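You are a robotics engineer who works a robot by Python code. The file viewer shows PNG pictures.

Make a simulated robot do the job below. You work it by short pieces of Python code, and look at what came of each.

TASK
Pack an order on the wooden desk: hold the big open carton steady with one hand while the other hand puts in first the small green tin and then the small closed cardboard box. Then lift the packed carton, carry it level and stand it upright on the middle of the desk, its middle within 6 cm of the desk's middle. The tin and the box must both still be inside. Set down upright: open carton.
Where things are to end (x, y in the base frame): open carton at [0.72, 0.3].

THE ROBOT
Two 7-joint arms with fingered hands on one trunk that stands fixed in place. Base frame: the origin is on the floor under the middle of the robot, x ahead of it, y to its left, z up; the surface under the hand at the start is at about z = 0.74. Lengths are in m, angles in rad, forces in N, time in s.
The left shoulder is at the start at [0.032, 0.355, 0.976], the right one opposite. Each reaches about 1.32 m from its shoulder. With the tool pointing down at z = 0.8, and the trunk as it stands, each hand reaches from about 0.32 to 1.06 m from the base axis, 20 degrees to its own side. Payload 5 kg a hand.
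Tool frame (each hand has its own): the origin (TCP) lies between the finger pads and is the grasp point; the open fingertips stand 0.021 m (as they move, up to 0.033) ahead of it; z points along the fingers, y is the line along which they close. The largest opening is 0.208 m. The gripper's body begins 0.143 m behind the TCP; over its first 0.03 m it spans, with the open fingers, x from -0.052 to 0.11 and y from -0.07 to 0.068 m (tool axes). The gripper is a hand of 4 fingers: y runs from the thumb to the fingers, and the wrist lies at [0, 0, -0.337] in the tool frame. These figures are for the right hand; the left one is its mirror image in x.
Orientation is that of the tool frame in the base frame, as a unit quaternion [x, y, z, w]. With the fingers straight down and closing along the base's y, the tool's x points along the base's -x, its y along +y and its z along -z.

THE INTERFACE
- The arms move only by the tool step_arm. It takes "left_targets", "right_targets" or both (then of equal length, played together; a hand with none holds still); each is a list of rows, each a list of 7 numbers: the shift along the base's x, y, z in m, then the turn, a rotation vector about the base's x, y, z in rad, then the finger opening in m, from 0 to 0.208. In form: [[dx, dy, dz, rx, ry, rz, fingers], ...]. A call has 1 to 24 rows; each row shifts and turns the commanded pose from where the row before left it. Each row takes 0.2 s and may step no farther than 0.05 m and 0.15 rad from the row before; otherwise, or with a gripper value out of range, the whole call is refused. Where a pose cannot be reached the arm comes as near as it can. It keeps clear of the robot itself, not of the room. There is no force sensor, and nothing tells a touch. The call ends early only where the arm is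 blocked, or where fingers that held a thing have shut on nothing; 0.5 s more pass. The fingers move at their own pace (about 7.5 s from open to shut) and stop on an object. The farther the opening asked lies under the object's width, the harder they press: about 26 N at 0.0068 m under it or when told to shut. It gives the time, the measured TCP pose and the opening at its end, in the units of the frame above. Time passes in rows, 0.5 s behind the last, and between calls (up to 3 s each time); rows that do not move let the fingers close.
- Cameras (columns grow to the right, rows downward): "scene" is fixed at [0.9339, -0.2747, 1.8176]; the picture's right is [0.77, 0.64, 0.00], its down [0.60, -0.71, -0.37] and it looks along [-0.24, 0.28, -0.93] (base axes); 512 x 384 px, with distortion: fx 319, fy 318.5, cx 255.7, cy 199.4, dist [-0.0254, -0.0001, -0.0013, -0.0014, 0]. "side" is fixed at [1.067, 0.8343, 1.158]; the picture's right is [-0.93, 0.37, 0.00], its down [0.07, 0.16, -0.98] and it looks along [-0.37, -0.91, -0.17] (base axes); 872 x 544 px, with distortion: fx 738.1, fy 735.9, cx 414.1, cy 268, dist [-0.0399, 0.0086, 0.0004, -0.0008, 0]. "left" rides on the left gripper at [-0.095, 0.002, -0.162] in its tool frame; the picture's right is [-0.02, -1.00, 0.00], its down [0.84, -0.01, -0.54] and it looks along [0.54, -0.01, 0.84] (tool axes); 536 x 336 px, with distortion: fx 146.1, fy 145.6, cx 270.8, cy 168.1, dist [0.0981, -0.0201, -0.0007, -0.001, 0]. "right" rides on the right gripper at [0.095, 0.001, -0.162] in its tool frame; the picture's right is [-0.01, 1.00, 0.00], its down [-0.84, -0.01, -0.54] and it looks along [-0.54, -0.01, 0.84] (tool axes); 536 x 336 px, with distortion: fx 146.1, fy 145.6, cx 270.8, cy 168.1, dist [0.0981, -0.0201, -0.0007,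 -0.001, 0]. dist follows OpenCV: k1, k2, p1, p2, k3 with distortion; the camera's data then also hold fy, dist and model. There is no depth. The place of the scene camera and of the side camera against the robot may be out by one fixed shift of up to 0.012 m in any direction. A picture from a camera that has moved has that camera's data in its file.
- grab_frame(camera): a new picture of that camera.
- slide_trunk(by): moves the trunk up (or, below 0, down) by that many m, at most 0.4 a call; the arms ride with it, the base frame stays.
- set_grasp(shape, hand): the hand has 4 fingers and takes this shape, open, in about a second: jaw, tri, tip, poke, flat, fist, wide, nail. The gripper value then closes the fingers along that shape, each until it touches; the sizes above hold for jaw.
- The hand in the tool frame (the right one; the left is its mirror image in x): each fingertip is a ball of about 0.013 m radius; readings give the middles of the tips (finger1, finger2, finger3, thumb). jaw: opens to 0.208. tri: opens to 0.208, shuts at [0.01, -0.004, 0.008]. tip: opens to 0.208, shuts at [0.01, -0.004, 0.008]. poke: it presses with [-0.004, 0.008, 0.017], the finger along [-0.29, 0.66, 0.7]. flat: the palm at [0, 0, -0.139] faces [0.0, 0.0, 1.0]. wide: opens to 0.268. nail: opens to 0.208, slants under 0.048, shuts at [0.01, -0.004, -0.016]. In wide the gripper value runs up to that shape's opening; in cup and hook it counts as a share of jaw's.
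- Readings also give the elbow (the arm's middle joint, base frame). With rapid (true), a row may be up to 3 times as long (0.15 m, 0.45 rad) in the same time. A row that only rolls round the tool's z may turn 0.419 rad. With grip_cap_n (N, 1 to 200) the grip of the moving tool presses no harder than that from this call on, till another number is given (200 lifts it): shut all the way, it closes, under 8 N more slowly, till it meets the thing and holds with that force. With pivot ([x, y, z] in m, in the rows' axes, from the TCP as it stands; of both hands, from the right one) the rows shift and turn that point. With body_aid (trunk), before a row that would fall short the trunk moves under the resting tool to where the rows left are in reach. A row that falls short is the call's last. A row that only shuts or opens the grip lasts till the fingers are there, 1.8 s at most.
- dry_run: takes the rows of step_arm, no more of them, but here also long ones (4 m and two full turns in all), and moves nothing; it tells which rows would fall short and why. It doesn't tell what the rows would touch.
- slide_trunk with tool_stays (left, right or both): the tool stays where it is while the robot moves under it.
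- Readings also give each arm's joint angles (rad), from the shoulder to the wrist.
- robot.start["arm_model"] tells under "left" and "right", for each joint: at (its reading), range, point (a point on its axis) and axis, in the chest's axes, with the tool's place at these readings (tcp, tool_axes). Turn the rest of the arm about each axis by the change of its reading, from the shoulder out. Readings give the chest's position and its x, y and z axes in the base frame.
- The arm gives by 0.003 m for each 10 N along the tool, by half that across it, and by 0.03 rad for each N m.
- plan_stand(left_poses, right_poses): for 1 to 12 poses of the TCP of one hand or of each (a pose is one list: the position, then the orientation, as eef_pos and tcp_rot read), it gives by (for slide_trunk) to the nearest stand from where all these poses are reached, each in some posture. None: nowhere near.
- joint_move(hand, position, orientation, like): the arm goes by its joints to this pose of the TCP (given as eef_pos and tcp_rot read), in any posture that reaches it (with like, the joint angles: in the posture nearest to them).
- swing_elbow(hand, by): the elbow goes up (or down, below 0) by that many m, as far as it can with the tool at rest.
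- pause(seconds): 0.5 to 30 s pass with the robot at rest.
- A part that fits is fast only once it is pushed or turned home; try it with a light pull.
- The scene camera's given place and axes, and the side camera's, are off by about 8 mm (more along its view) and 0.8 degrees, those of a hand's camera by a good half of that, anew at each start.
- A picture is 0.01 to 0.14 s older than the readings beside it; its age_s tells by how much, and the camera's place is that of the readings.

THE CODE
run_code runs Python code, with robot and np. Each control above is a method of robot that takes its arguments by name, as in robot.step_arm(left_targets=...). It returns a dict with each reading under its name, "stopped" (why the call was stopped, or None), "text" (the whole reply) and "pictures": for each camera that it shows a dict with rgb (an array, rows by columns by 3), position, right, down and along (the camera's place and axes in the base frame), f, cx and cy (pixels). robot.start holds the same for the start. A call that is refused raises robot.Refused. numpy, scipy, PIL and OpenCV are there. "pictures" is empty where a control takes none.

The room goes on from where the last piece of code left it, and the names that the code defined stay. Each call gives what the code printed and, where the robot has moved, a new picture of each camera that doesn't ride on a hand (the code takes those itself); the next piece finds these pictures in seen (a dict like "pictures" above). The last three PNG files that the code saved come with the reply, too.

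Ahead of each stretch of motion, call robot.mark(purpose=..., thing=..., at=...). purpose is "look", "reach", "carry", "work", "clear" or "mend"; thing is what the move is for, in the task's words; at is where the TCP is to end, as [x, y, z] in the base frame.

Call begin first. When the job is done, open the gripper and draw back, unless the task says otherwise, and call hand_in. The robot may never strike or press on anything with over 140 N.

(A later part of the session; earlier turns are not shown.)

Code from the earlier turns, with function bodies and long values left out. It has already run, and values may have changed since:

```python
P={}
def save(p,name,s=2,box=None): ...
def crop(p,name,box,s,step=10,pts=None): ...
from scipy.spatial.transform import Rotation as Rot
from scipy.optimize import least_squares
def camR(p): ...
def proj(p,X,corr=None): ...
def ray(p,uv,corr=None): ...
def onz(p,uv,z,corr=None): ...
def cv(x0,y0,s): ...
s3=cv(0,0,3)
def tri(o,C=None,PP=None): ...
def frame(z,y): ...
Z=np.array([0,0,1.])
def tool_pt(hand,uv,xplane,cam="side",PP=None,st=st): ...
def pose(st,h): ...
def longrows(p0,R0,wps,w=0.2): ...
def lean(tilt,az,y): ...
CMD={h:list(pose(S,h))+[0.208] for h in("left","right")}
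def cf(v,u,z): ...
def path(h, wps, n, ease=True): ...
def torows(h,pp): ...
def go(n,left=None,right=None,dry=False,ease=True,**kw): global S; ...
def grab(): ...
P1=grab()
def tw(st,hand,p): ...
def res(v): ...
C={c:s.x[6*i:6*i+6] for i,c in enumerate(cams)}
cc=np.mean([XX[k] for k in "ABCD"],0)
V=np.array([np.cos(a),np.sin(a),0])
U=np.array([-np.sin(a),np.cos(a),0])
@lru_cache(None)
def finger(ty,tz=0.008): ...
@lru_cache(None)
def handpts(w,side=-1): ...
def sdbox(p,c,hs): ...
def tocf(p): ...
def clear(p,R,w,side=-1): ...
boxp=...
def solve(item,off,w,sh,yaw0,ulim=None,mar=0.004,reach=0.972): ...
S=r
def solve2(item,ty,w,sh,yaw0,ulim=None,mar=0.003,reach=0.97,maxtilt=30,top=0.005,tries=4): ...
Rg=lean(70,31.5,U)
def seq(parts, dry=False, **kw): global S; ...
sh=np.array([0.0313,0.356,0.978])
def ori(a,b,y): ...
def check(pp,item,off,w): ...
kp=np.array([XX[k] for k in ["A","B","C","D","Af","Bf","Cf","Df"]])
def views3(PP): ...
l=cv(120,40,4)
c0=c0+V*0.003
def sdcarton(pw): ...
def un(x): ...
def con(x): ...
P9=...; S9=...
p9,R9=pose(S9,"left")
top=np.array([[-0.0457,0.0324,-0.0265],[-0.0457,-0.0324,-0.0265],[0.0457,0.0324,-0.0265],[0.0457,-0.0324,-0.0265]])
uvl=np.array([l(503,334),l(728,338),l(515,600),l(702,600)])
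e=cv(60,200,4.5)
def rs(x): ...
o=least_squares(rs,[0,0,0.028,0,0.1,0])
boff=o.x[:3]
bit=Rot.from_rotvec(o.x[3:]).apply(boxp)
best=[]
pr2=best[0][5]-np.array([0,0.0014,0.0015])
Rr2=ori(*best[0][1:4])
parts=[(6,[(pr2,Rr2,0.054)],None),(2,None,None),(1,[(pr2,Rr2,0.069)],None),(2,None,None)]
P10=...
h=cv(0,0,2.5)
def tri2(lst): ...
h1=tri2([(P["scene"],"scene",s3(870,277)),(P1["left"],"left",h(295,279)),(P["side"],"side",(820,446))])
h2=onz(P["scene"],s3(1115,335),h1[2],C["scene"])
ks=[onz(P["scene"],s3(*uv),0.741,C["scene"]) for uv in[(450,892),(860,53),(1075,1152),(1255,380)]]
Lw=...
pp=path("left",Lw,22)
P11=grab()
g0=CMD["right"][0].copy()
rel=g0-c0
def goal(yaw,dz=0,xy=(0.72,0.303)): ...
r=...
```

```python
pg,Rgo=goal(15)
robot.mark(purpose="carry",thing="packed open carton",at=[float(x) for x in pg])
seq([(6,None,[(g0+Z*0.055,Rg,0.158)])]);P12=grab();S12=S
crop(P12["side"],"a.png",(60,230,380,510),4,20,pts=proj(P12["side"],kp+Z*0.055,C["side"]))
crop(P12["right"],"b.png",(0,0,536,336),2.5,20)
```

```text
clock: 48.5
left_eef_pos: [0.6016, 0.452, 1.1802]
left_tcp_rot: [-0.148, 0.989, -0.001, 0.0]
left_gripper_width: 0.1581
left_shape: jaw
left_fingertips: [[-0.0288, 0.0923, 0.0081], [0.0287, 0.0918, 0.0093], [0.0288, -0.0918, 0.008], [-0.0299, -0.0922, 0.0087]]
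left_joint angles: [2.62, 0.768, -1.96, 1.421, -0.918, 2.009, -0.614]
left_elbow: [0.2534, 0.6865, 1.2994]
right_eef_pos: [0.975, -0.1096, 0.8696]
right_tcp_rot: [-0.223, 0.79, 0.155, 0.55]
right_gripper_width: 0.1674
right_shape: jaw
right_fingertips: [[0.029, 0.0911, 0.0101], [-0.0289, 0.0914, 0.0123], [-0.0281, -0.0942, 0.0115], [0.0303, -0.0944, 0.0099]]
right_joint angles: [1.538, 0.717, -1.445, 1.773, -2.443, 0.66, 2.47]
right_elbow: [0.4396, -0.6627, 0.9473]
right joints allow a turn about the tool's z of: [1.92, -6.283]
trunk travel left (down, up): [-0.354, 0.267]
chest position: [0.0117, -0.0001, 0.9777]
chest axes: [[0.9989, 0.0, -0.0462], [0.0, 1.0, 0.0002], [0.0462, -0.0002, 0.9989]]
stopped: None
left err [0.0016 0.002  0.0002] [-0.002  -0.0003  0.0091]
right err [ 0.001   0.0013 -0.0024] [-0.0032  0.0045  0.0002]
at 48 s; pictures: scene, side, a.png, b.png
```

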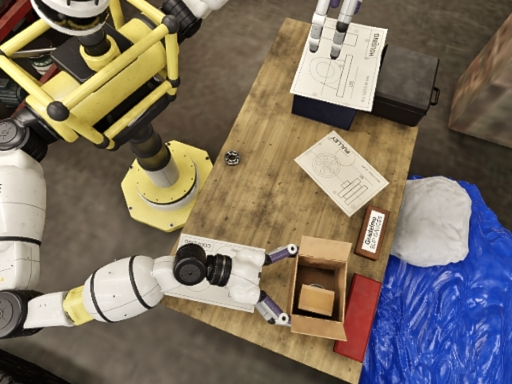

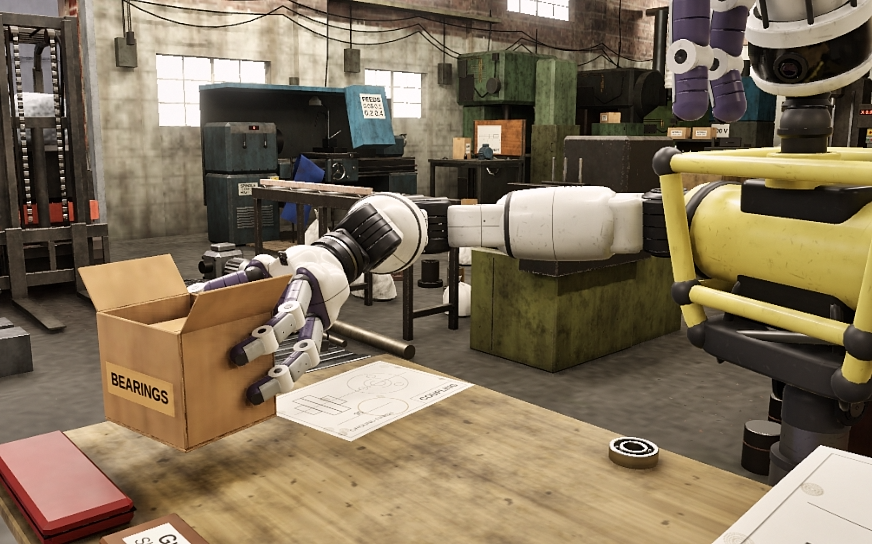

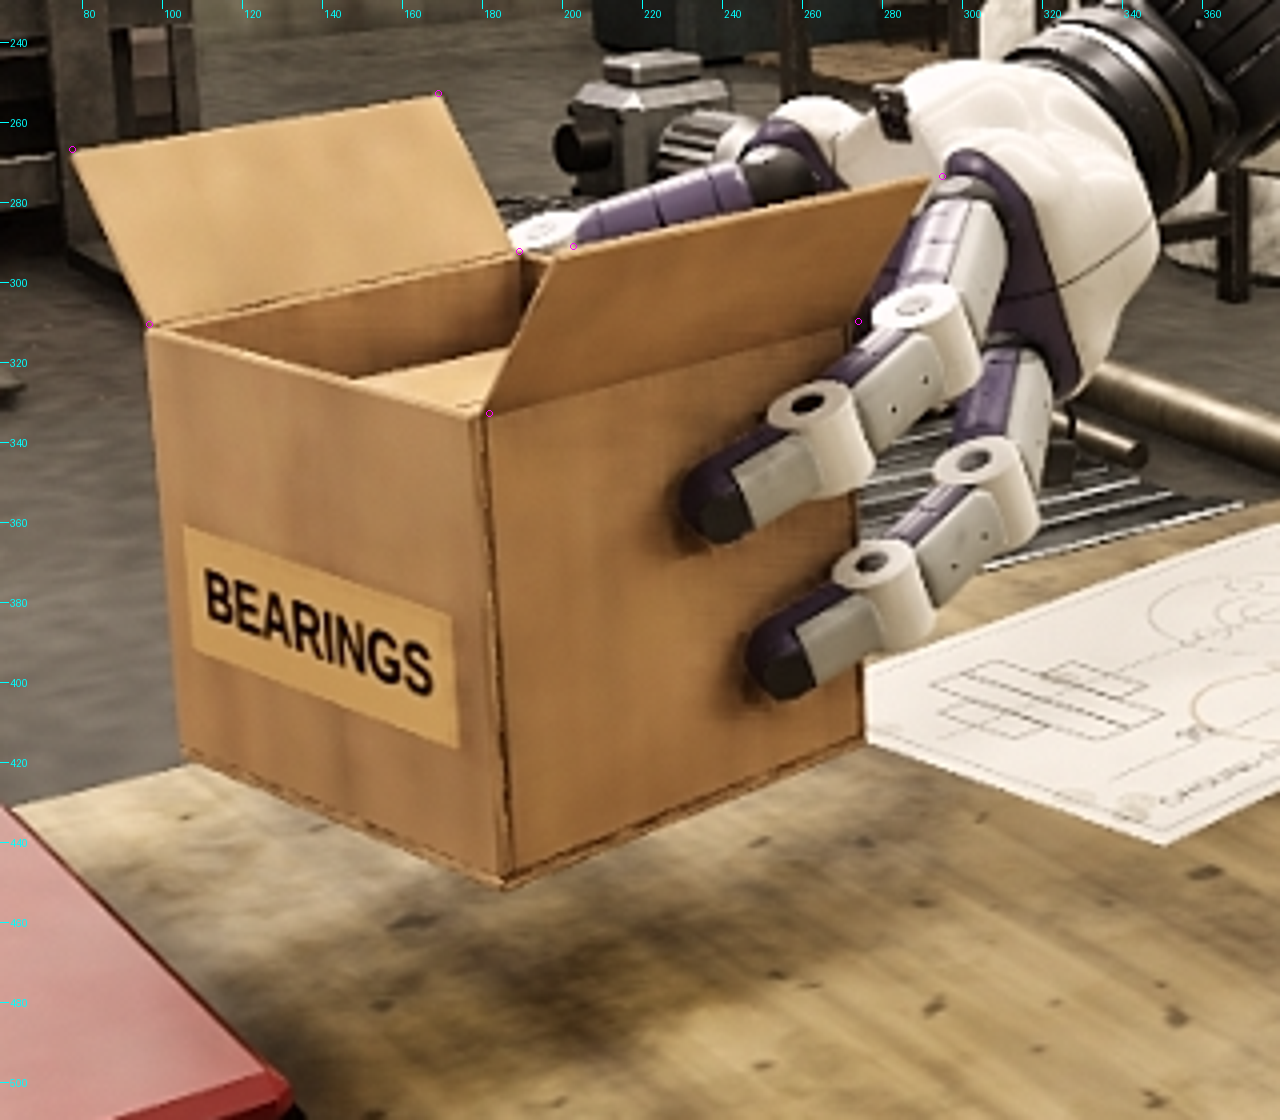

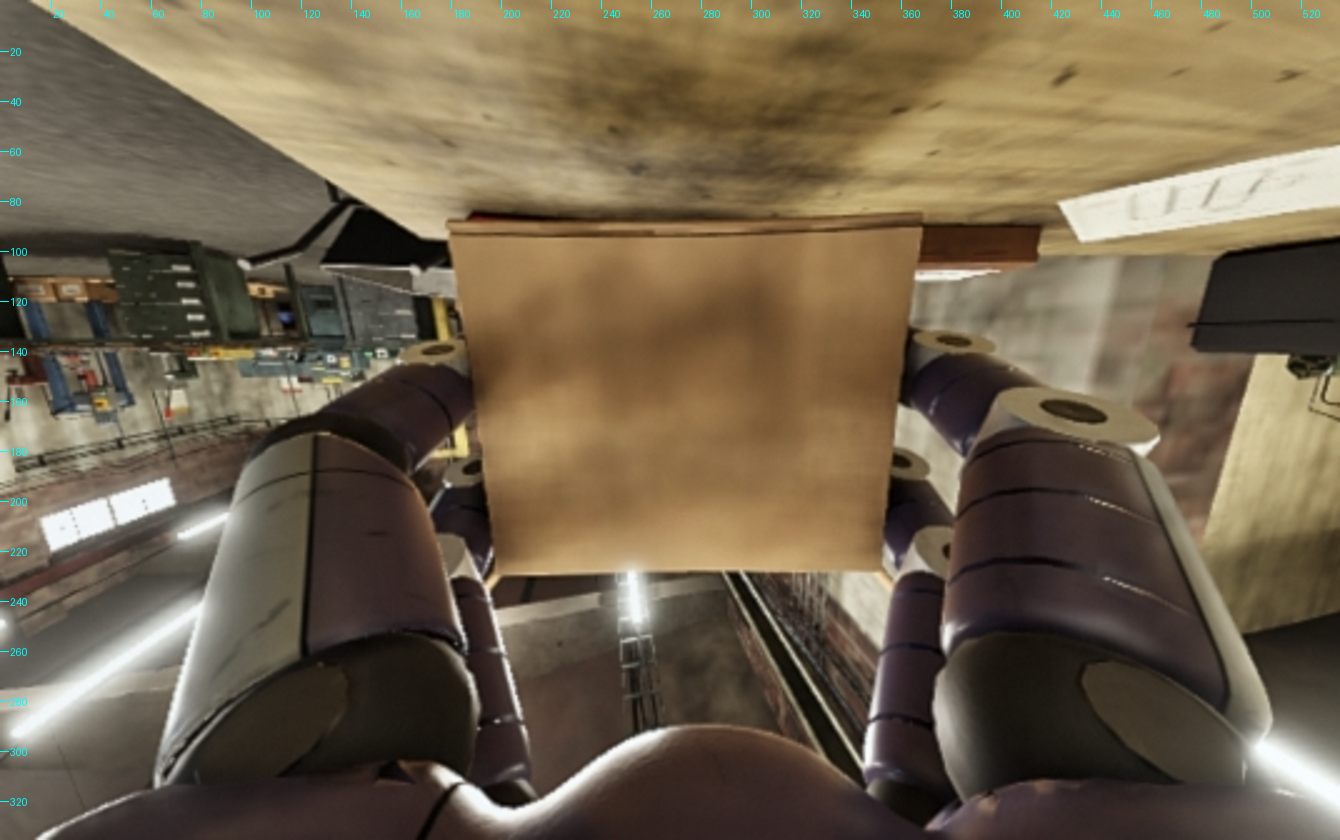

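```python
AM=robot.start["arm_model"]["right"]
def fk(q,st):
    Rm=Rot.identity();t=np.zeros(3);pts=[]
    for i in range(7):
        pt=np.array(AM["point"][i]);pts.append(Rm.apply(pt)+t)
        Q=Rot.from_rotvec(np.array(AM["axis"][i])*(q[i]-AM["at"][i]));t=t+Rm.apply(pt-Q.apply(pt));Rm=Rm*Q
    Cm=np.array(st["chest axes"]).T;cp=np.array(st["chest position"])
    return cp+Cm@(Rm.apply(np.array(AM["tcp"]))+t),Rot.from_matrix(Cm@Rm.as_matrix()@np.array(AM["tool_axes"]).T),cp+np.array(pts)@Cm.T
q=np.array(S["right_joint angles"]);print(fk(q,S)[0],fk(q,S)[2][3])
Rw=[(g0+(pg-g0)*0.85+Z*0.055,Rot.from_rotvec(Z*np.radians(14))*Rg,0.158),(pg+Z*0.025,Rgo,0.158)]
pp=path("right",Rw,24)
for i,(p,R,_) in enumerate(zip(*pp)):
    def f(x):
        a,b,_=fk(x,S);return np.r_[(a-p)*100,(b*R.inv()).as_rotvec()*30,(x-q)*0.1]
    q=least_squares(f,q).x
    if i%3==2: print(q,fk(q,S)[2][3])
r=seq([(24,None,Rw)],dry=True)
```

```text
[ 0.9744 -0.1094  0.8703] [ 0.4391 -0.6625  0.949 ]
[ 1.5299  0.7016 -1.4358  1.8098 -2.4729  0.6857  2.4982] [ 0.4435 -0.6562  0.9457]
[ 1.5167  0.6476 -1.4236  1.8762 -2.5276  0.7536  2.5551] [ 0.4586 -0.6336  0.9391]
[ 1.5075  0.5809 -1.4177  1.9269 -2.5727  0.819   2.6027] [ 0.4758 -0.6044  0.9335]
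[ 1.5016  0.5043 -1.4169  1.961  -2.6096  0.8791  2.6419] [ 0.4931 -0.5695  0.9289]
[ 1.4983  0.4199 -1.4199  1.9795 -2.6401  0.9327  2.6741] [ 0.5092 -0.5296  0.9253]
[ 1.4969  0.3294 -1.4257  1.9829 -2.6652  0.9784  2.7003] [ 0.5228 -0.4855  0.9228]
[ 1.4747  0.2312 -1.4436  1.9746 -2.7239  1.032   2.7393] [ 0.5317 -0.4363  0.9098]
[ 1.4532  0.1876 -1.4593  1.966  -2.7648  1.0526  2.759 ] [ 0.5331 -0.4142  0.898 ]
right_targets 24 max step 0.024722892774022925 0.014268562255431732
every row is in reach
at 48 s; pictures: scene, side
```

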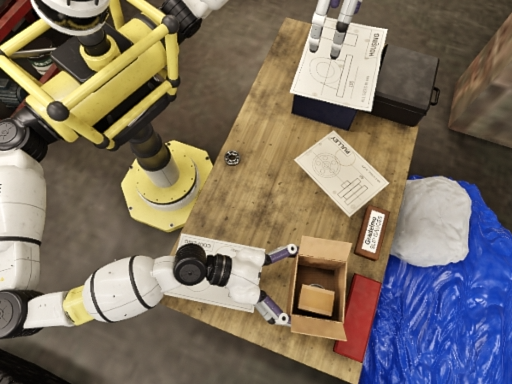

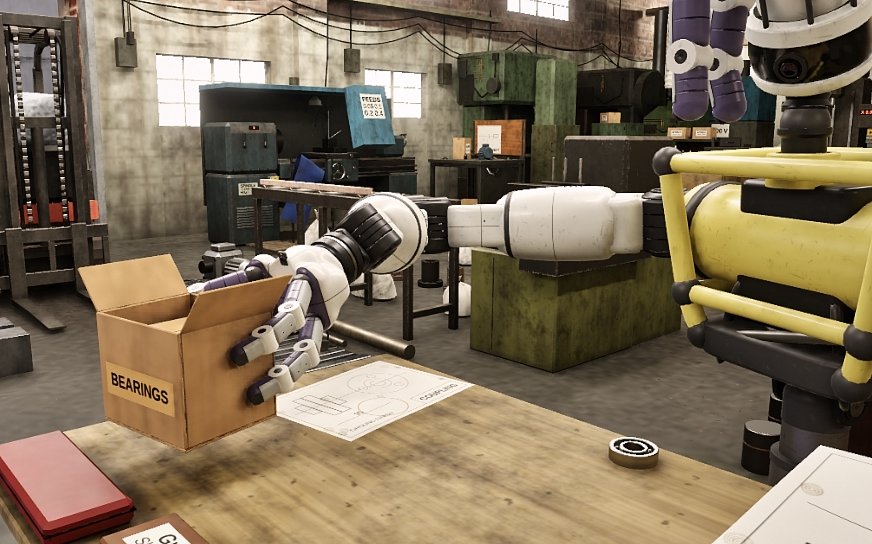

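```python
robot.mark(purpose="carry",thing="packed open carton",at=[float(x) for x in pg])
seq([(24,None,Rw)]);P13=grab();S13=S
Q=Rot.from_rotvec(Z*np.radians(15))
kg=Q.apply(kp-np.array([cc[0],cc[1],0]))+[0.72,0.303,0]
crop(P13["side"],"a.png",(380,280,872,544),2.5,20,pts=proj(P13["side"],kg+Z*0.025,C["side"]))
crop(P13["right"],"b.png",(0,0,536,336),2.5,20)
crop(P13["scene"],"c.png",(220,70,400,220),6,10,pts=proj(P13["scene"],kg+Z*0.025,C["scene"]))
```

```text
clock: 53.6
left_eef_pos: [0.6007, 0.4526, 1.1805]
left_tcp_rot: [-0.148, 0.989, -0.001, -0.001]
left_gripper_width: 0.1581
left_shape: jaw
left_fingertips: [[-0.0288, 0.0923, 0.0081], [0.0287, 0.0918, 0.0093], [0.0288, -0.0918, 0.008], [-0.0299, -0.0922, 0.0087]]
left_joint angles: [2.62, 0.766, -1.96, 1.419, -0.918, 2.011, -0.614]
left_elbow: [0.2534, 0.6844, 1.2967]
right_eef_pos: [0.6988, 0.281, 0.8395]
right_tcp_rot: [-0.324, 0.753, 0.224, 0.527]
right_gripper_width: 0.1674
right_shape: jaw
right_fingertips: [[0.029, 0.0911, 0.0101], [-0.0289, 0.0914, 0.0123], [-0.0281, -0.0942, 0.0115], [0.03, -0.0933, 0.0099]]
right_joint angles: [1.351, 0.168, -1.365, 1.965, -2.775, 1.1, 2.641]
right_elbow: [0.5234, -0.4079, 0.8489]
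right joints allow a turn about the tool's z of: [0.873, -6.283]
trunk travel left (down, up): [-0.354, 0.267]
chest position: [0.0125, 0.001, 0.9763]
chest axes: [[0.9989, 0.0, -0.0466], [0.0, 1.0, -0.0001], [0.0466, 0.0001, 0.9989]]
stopped: None
left err [0.0007 0.0026 0.0005] [-0.0023  0.0017  0.0091]
right err [-0.0002  0.0001 -0.0025] [-0.0045 -0.0015 -0.0018]
at 54 s; pictures: scene, side, a.png, b.png, c.png
```

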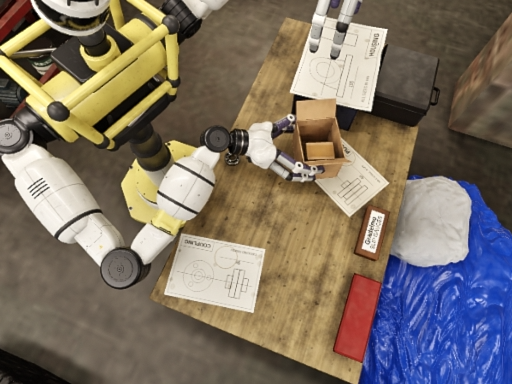

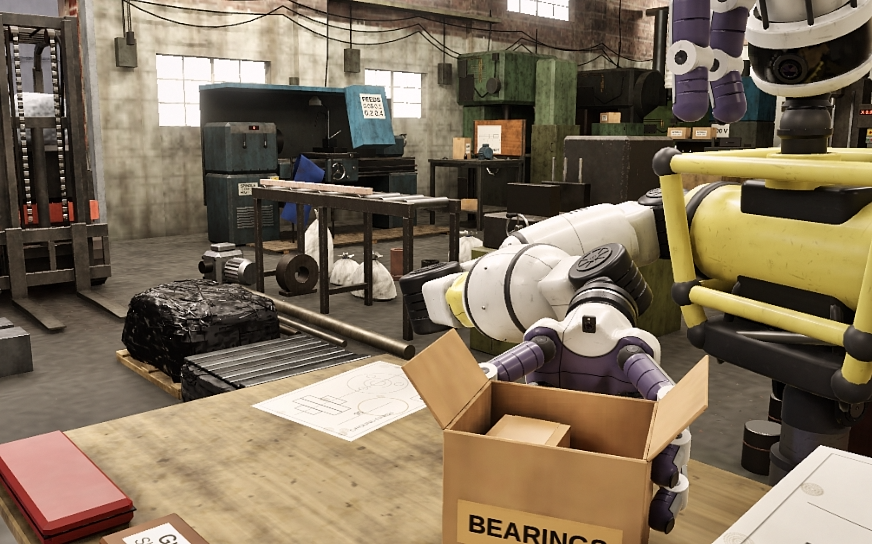

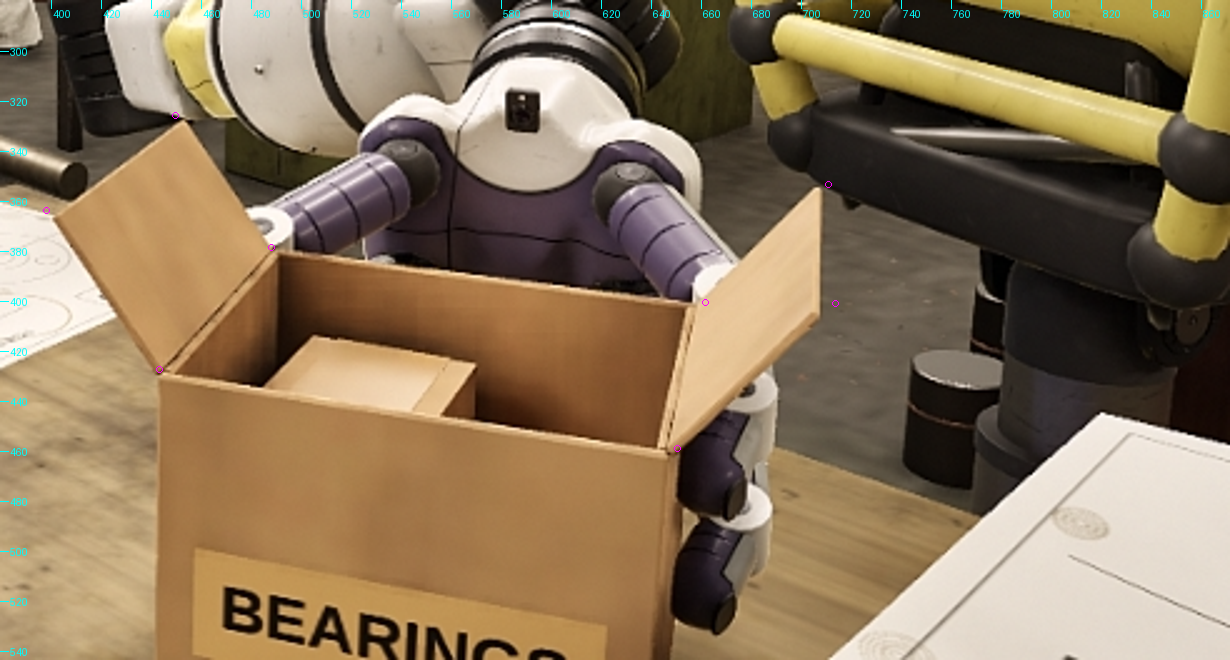

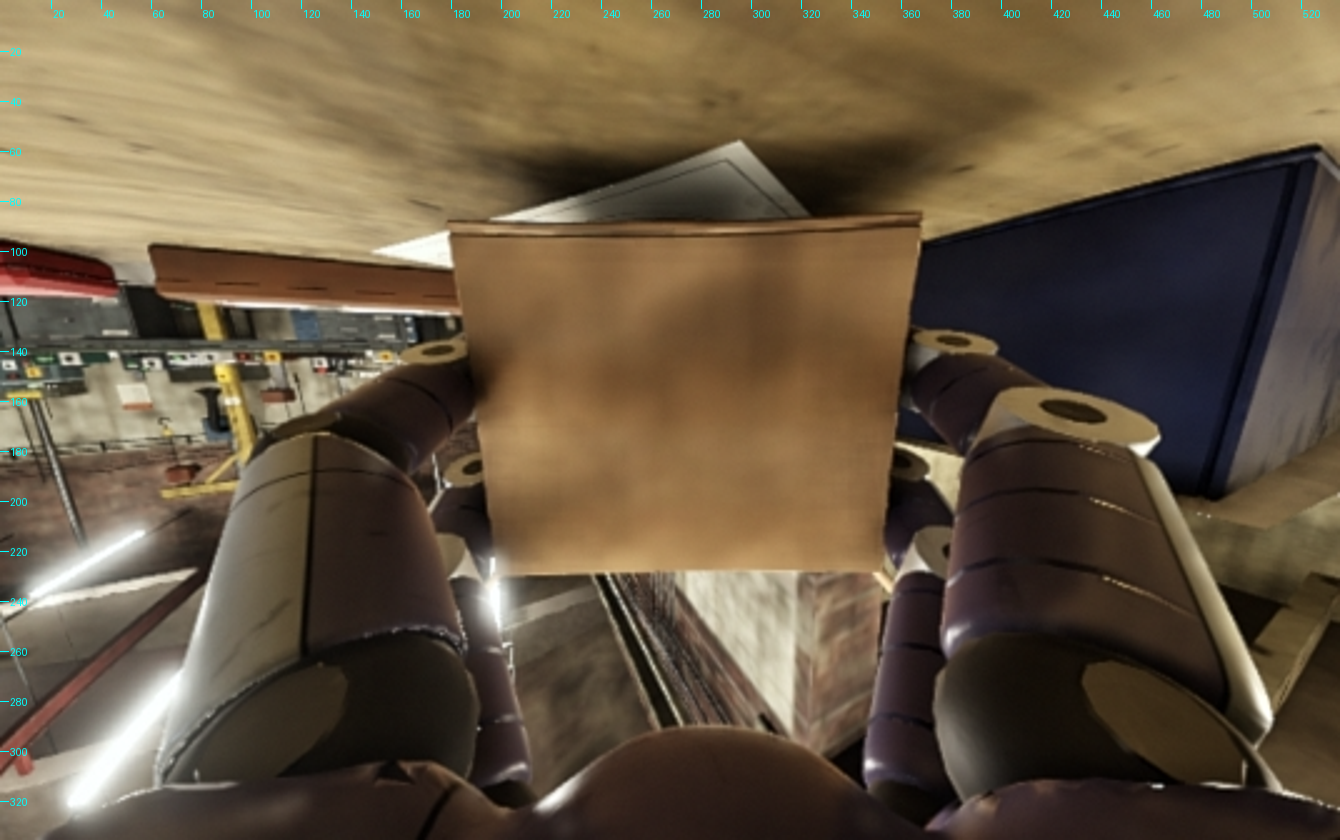

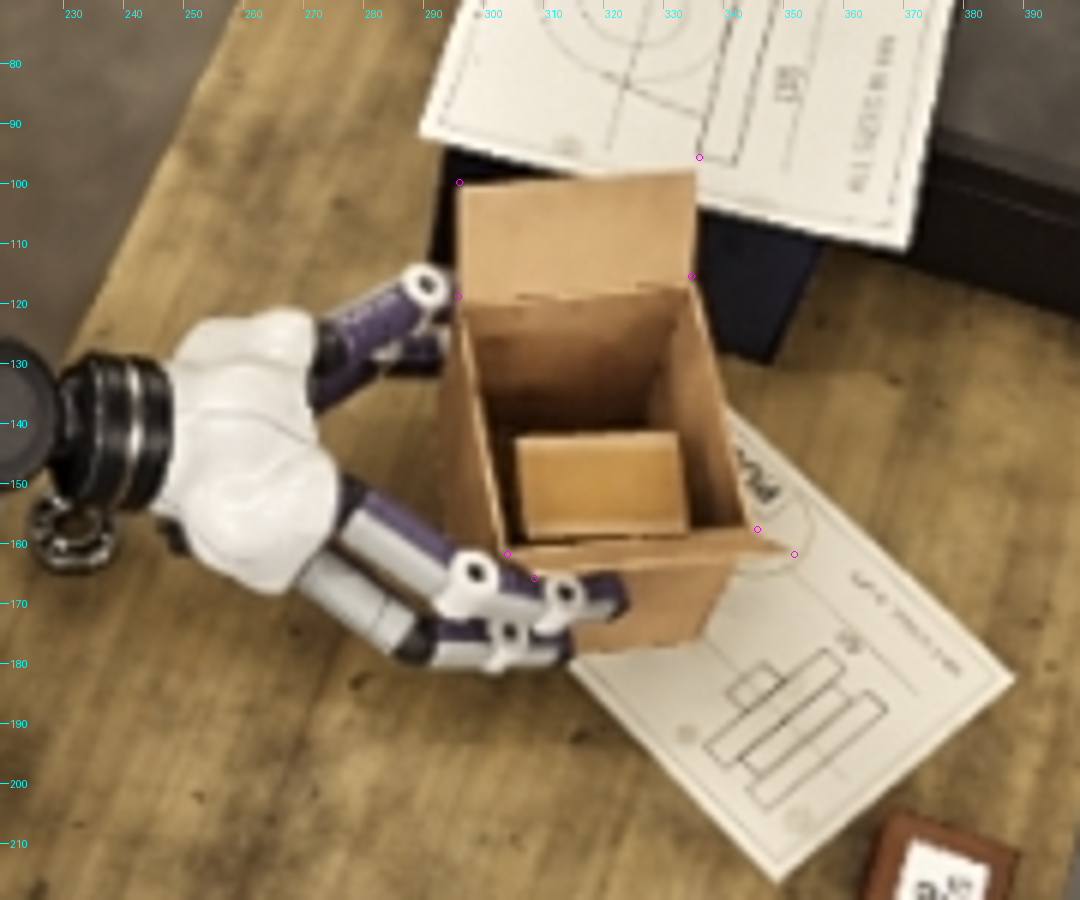

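```python
parts=[(6,None,[(pg,Rgo,0.158)])]
r=seq(parts,dry=True)
if "every row is in reach" in r["text"]:
    robot.mark(purpose="carry",thing="packed open carton",at=[float(x) for x in pg])
    r=seq(parts)
    if r["stopped"] is None and abs(r["right_eef_pos"][2]-0.8155)<0.003:
        robot.mark(purpose="clear",thing="packed open carton",at=[float(x) for x in pg])
        seq([(1,None,[(pg,Rgo,0.198)])])
P14=grab();S14=S
crop(P14["side"],"a.png",(380,280,872,544),2.5,20,pts=proj(P14["side"],kg,C["side"]))
crop(P14["right"],"b.png",(0,0,536,336),2.5,20)
crop(P14["scene"],"c.png",(220,70,400,220),6,10,pts=proj(P14["scene"],kg,C["scene"]))
```

```text
right_targets 6 max step 0.005681818181818232 1.2719202621569e-16
every row is in reach
clock: 55.1
left_eef_pos: [0.6006, 0.4524, 1.1807]
left_tcp_rot: [-0.148, 0.989, -0.001, 0.0]
left_gripper_width: 0.1581
left_shape: jaw
left_fingertips: [[-0.0288, 0.0923, 0.0081], [0.0287, 0.0918, 0.0093], [0.0288, -0.0918, 0.008], [-0.0299, -0.0922, 0.0087]]
left_joint angles: [2.62, 0.768, -1.958, 1.419, -0.918, 2.009, -0.614]
left_elbow: [0.2534, 0.6844, 1.2967]
right_eef_pos: [0.6985, 0.2817, 0.8152]
right_tcp_rot: [-0.322, 0.753, 0.225, 0.528]
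right_gripper_width: 0.1674
right_shape: jaw
right_fingertips: [[0.029, 0.0911, 0.0101], [-0.0289, 0.0914, 0.0123], [-0.0281, -0.0942, 0.0115], [0.0295, -0.0936, 0.0097]]
right_joint angles: [1.318, 0.175, -1.384, 1.963, -2.817, 1.079, 2.649]
right_elbow: [0.5182, -0.4088, 0.8298]
right joints allow a turn about the tool's z of: [0.698, -6.283]
trunk travel left (down, up): [-0.354, 0.267]
chest position: [0.0125, 0.0009, 0.9762]
chest axes: [[0.9989, 0.0, -0.0465], [0.0, 1.0, 0.0], [0.0465, 0.0, 0.9989]]
stopped: None
left err [0.0006 0.0024 0.0007] [-0.002  -0.0003  0.0091]
right err [-0.0005  0.0008 -0.0018] [-0.0002 -0.0014 -0.0042]
clock: 56.5
left_eef_pos: [0.6004, 0.4525, 1.1806]
left_tcp_rot: [-0.148, 0.989, -0.001, 0.0]
left_gripper_width: 0.1581
left_shape: jaw
left_fingertips: [[-0.0288, 0.0923, 0.0081], [0.0287, 0.0918, 0.0093], [0.0288, -0.0918, 0.008], [-0.0299, -0.0922, 0.0087]]
left_joint angles: [2.62, 0.768, -1.958, 1.419, -0.918, 2.009, -0.614]
left_elbow: [0.2534, 0.6844, 1.2967]
right_eef_pos: [0.6987, 0.2809, 0.8154]
right_tcp_rot: [-0.322, 0.753, 0.225, 0.528]
right_gripper_width: 0.2001
right_shape: jaw
right_fingertips: [[0.0291, 0.1104, 0.009], [-0.0286, 0.1107, 0.0092], [-0.0291, -0.1125, 0.0092], [0.0301, -0.1125, 0.0091]]
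right_joint angles: [1.316, 0.175, -1.384, 1.963, -2.819, 1.079, 2.649]
right_elbow: [0.5182, -0.4088, 0.8298]
right joints allow a turn about the tool's z of: [0.698, -6.283]
trunk travel left (down, up): [-0.354, 0.267]
chest position: [0.0122, 0.0009, 0.9762]
chest axes: [[0.9989, 0.0, -0.0463], [0.0, 1.0, 0.0], [0.0463, 0.0, 0.9989]]
stopped: None
left err [0.0004 0.0025 0.0006] [-0.002  -0.0003  0.0091]
right err [-0.0003  0.     -0.0016] [-0.0002 -0.0014 -0.0042]
at 57 s; pictures: scene, side, a.png, b.png, c.png
```

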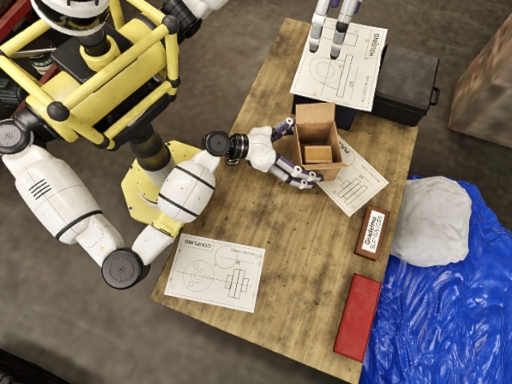

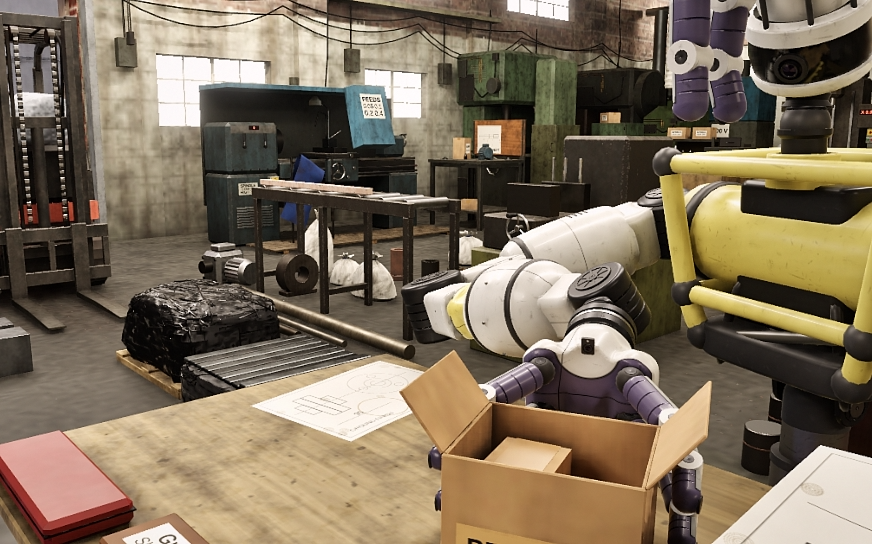

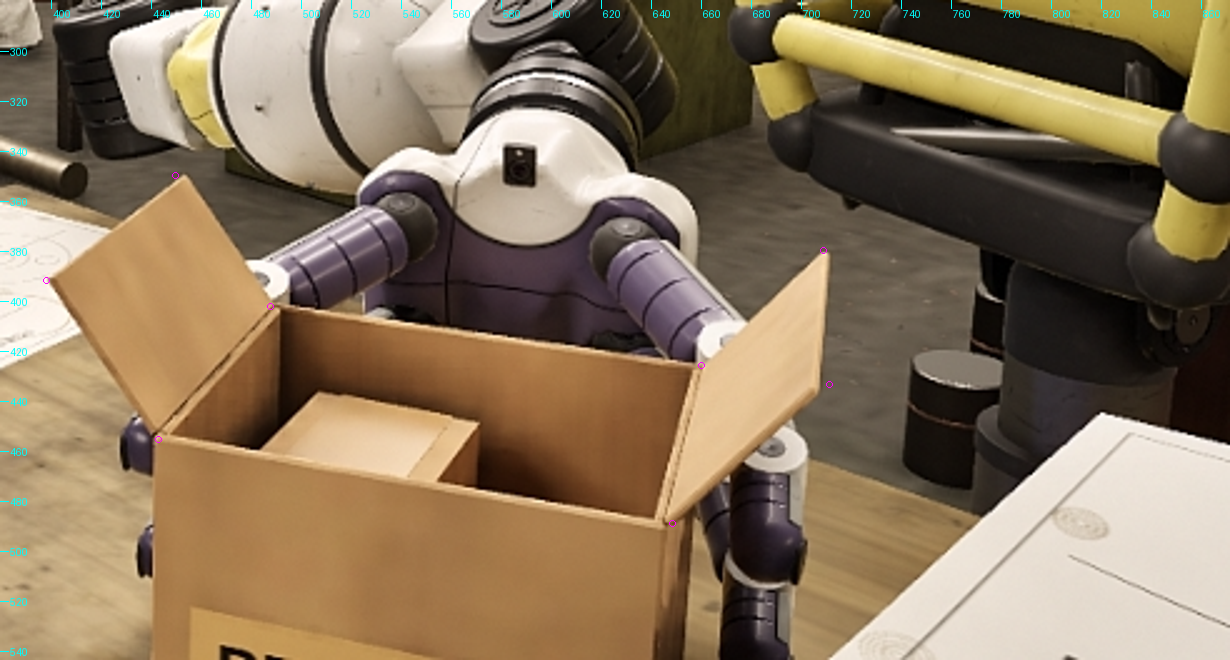

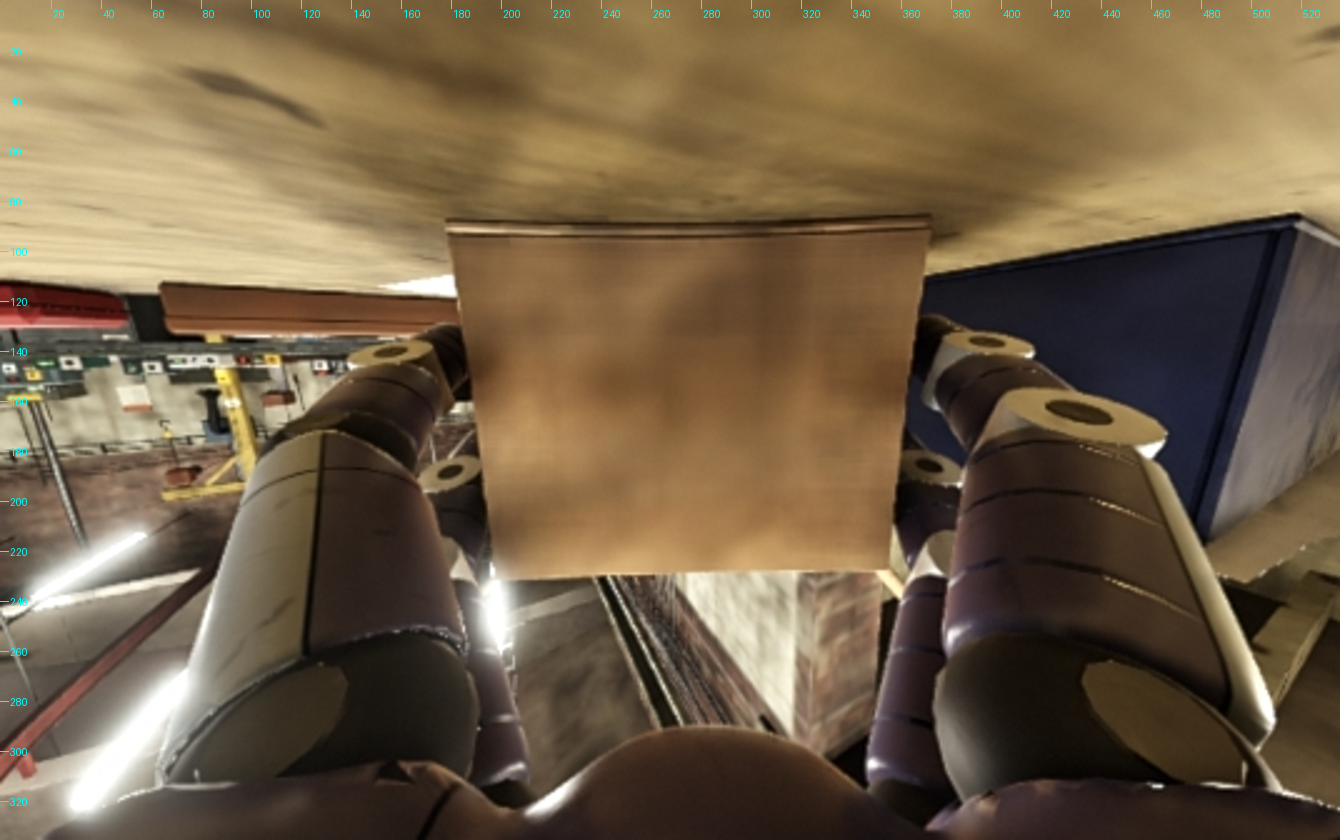

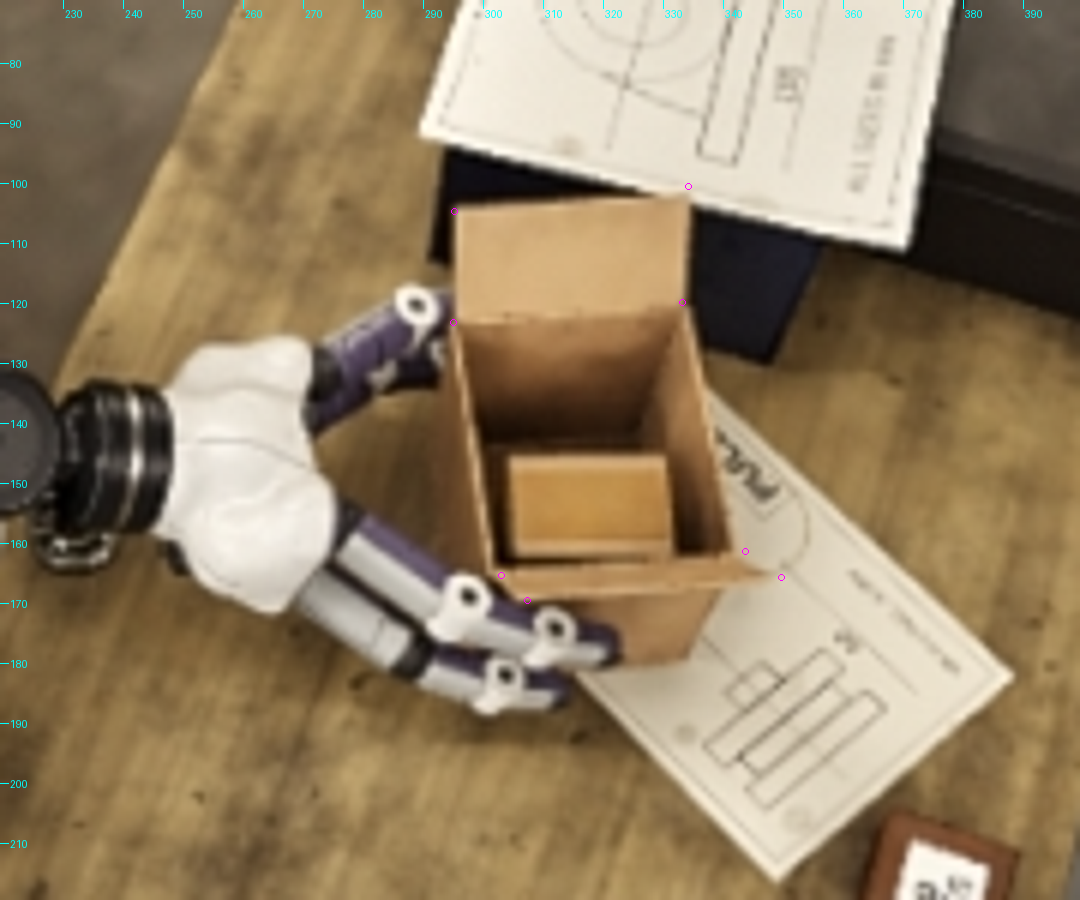

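```python
zz=Rgo.apply([0,0,1]);back=pg-zz*0.10
end=back+np.array([-0.005,-0.14,0.11])
Rw=[(pg-zz*0.05,Rgo,0.208),(back,Rgo,0.208),(end,Rgo,0.208)]
pp=path("right",Rw,14)
print([round(float(clear(c0+Q.inv().apply(p-np.array([0.72,0.303,0])),Q.inv()*R,round(w,3),1).min()),3) for p,R,w in zip(*pp)])
r=seq([(14,None,Rw)],dry=True)
if "every row is in reach" in r["text"]:
    robot.mark(purpose="clear",thing="packed open carton",at=[float(x) for x in end])
    seq([(14,None,Rw)])
P15=grab();S15=S
crop(P15["side"],"a.png",(380,280,872,544),2.5,20,pts=proj(P15["side"],kg,C["side"]))
crop(P15["left"],"b.png",(220,0,480,160),5,20)
crop(P15["scene"],"c.png",(220,70,400,220),6,10,pts=proj(P15["scene"],kg,C["scene"]))
```

```text
[0.008, 0.012, 0.017, 0.021, 0.028, 0.038, 0.049, 0.065, 0.085, 0.108, 0.13, 0.146, 0.155, 0.159]
right_targets 14 max step 0.028843127000160222 1.3018518929051675e-16
every row is in reach
clock: 59.8
left_eef_pos: [0.6004, 0.4525, 1.1807]
left_tcp_rot: [-0.148, 0.989, -0.001, 0.0]
left_gripper_width: 0.1581
left_shape: jaw
left_fingertips: [[-0.0288, 0.0923, 0.0081], [0.0287, 0.0918, 0.0093], [0.0288, -0.0918, 0.008], [-0.0299, -0.0922, 0.0087]]
left_joint angles: [2.62, 0.768, -1.958, 1.419, -0.918, 2.011, -0.614]
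left_elbow: [0.2534, 0.6844, 1.2967]
right_eef_pos: [0.6298, 0.0764, 0.9573]
right_tcp_rot: [-0.323, 0.753, 0.226, 0.527]
right_gripper_width: 0.2079
right_shape: jaw
right_fingertips: [[0.0291, 0.1173, 0.0095], [-0.0285, 0.117, 0.0078], [-0.029, -0.1159, 0.0091], [0.0299, -0.1171, 0.0076]]
right_joint angles: [1.468, 0.557, -1.166, 2.367, -2.445, 1.182, 2.609]
right_elbow: [0.4799, -0.5954, 0.92]
right joints allow a turn about the tool's z of: [1.396, -6.283]
trunk travel left (down, up): [-0.354, 0.267]
chest position: [0.0122, 0.0009, 0.9762]
chest axes: [[0.9989, 0.0, -0.0463], [0.0, 1.0, 0.0], [0.0463, 0.0, 0.9989]]
stopped: None
left err [0.0004 0.0025 0.0007] [-0.002  -0.0003  0.0091]
right err [ 0.0005  0.0037 -0.0039] [-0.0004  0.0003 -0.0012]
at 60 s; pictures: scene, side, a.png, b.png, c.png
```

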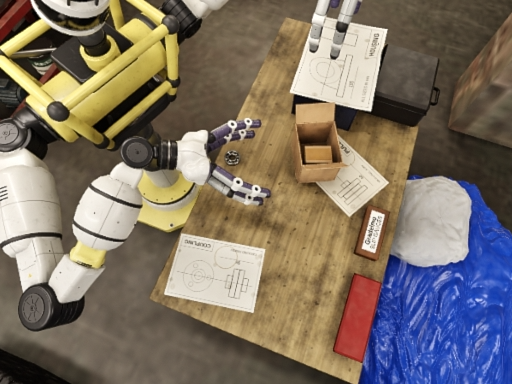

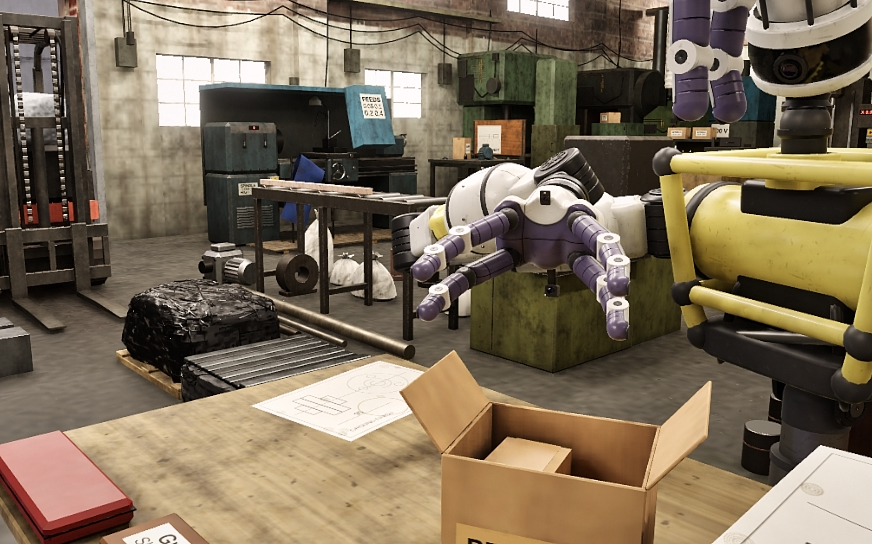

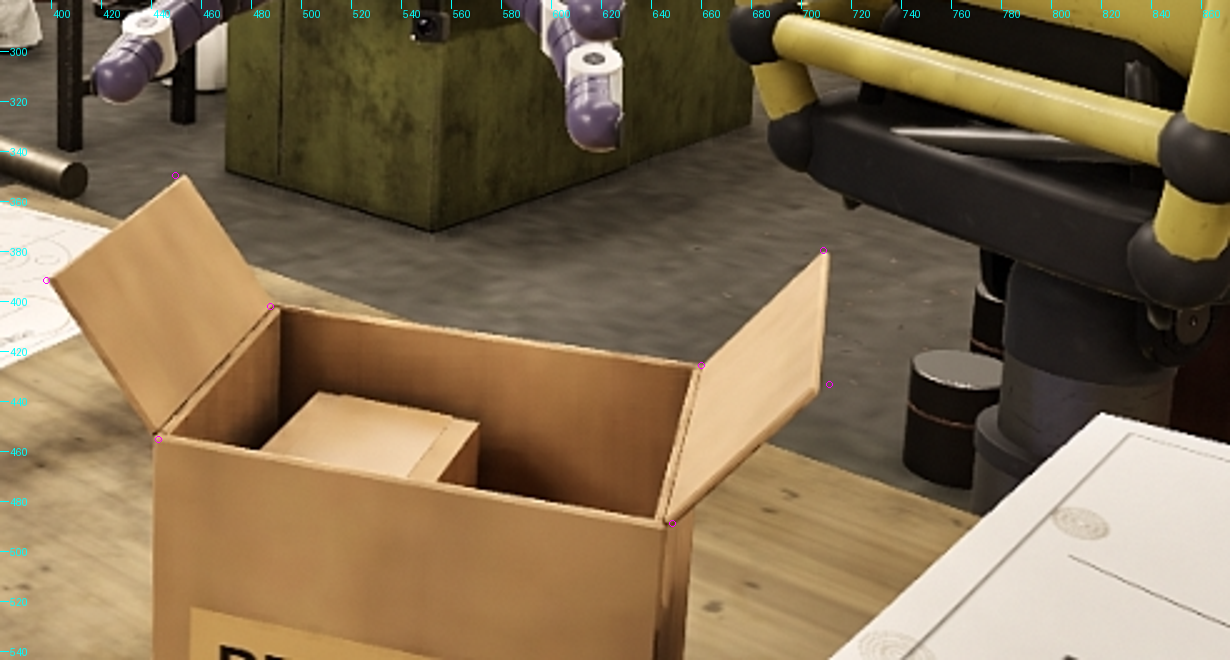

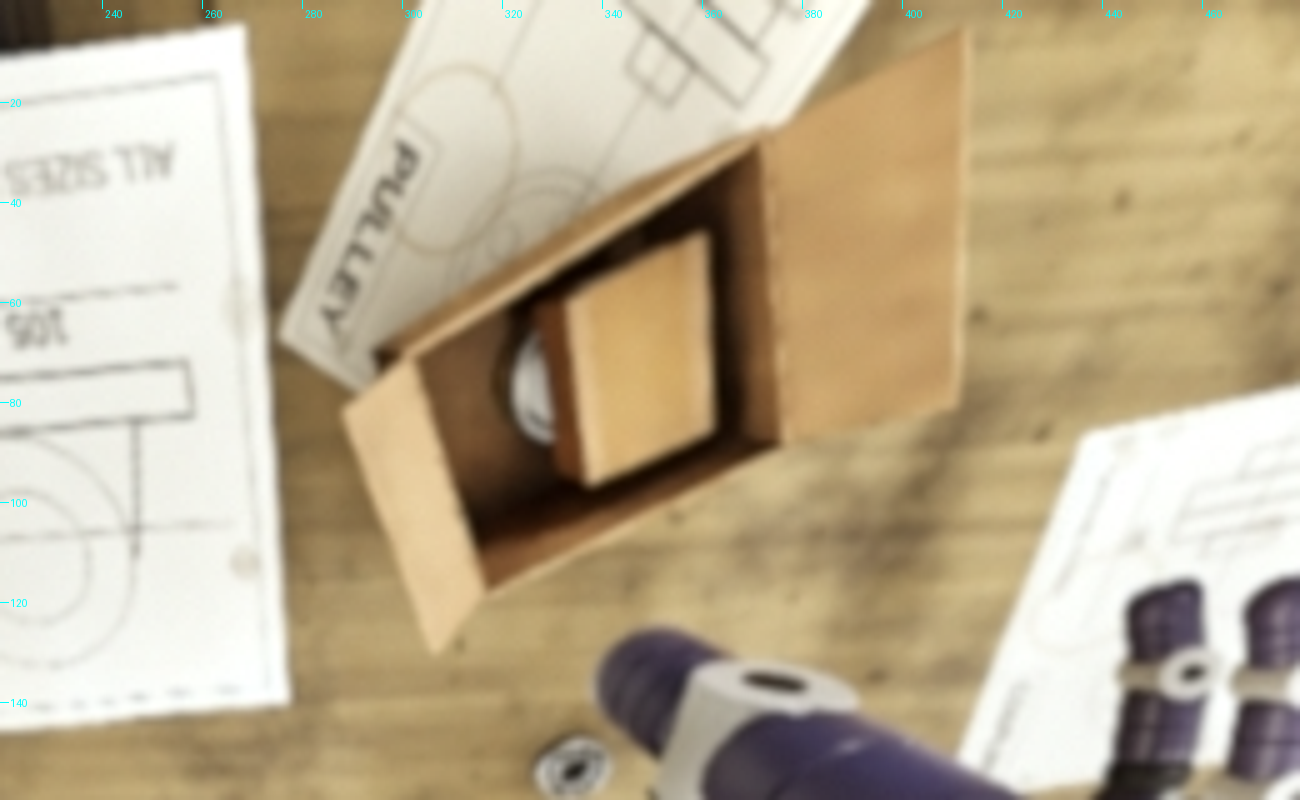

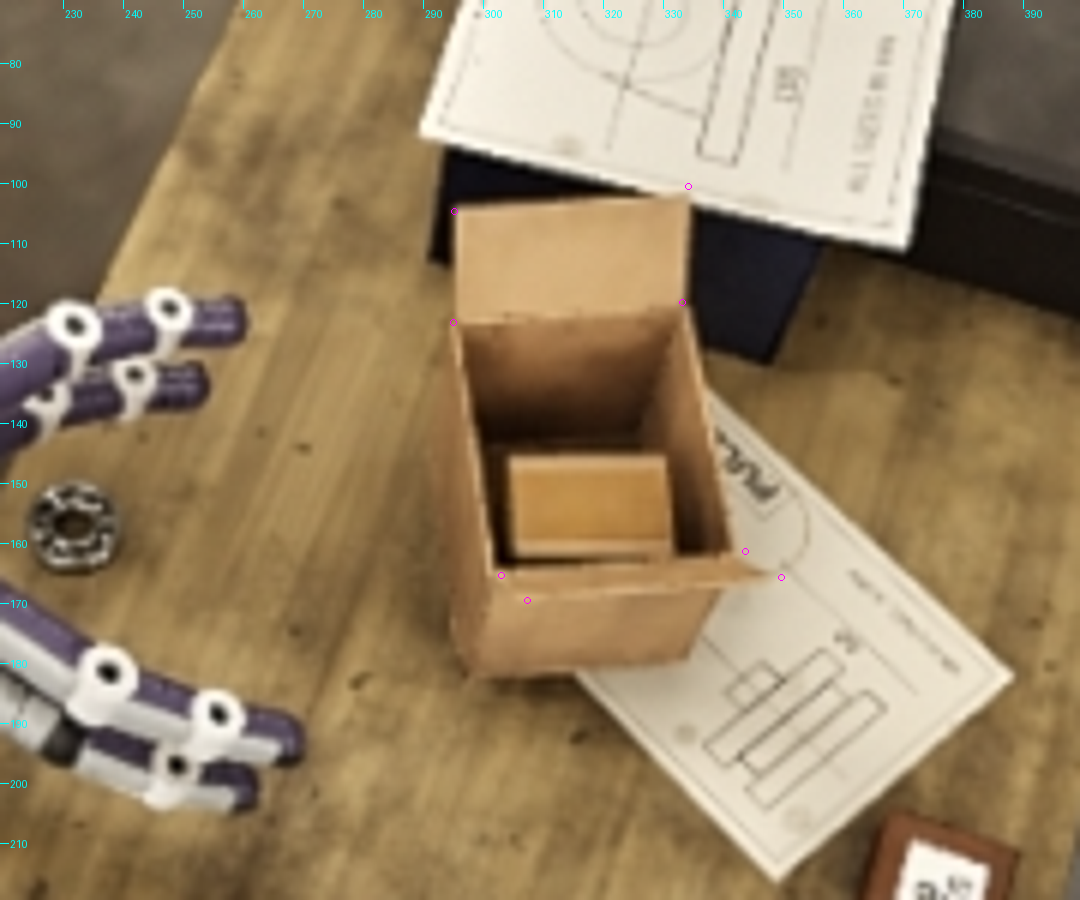

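Request:
hand_in()

```text
Handed in.
```

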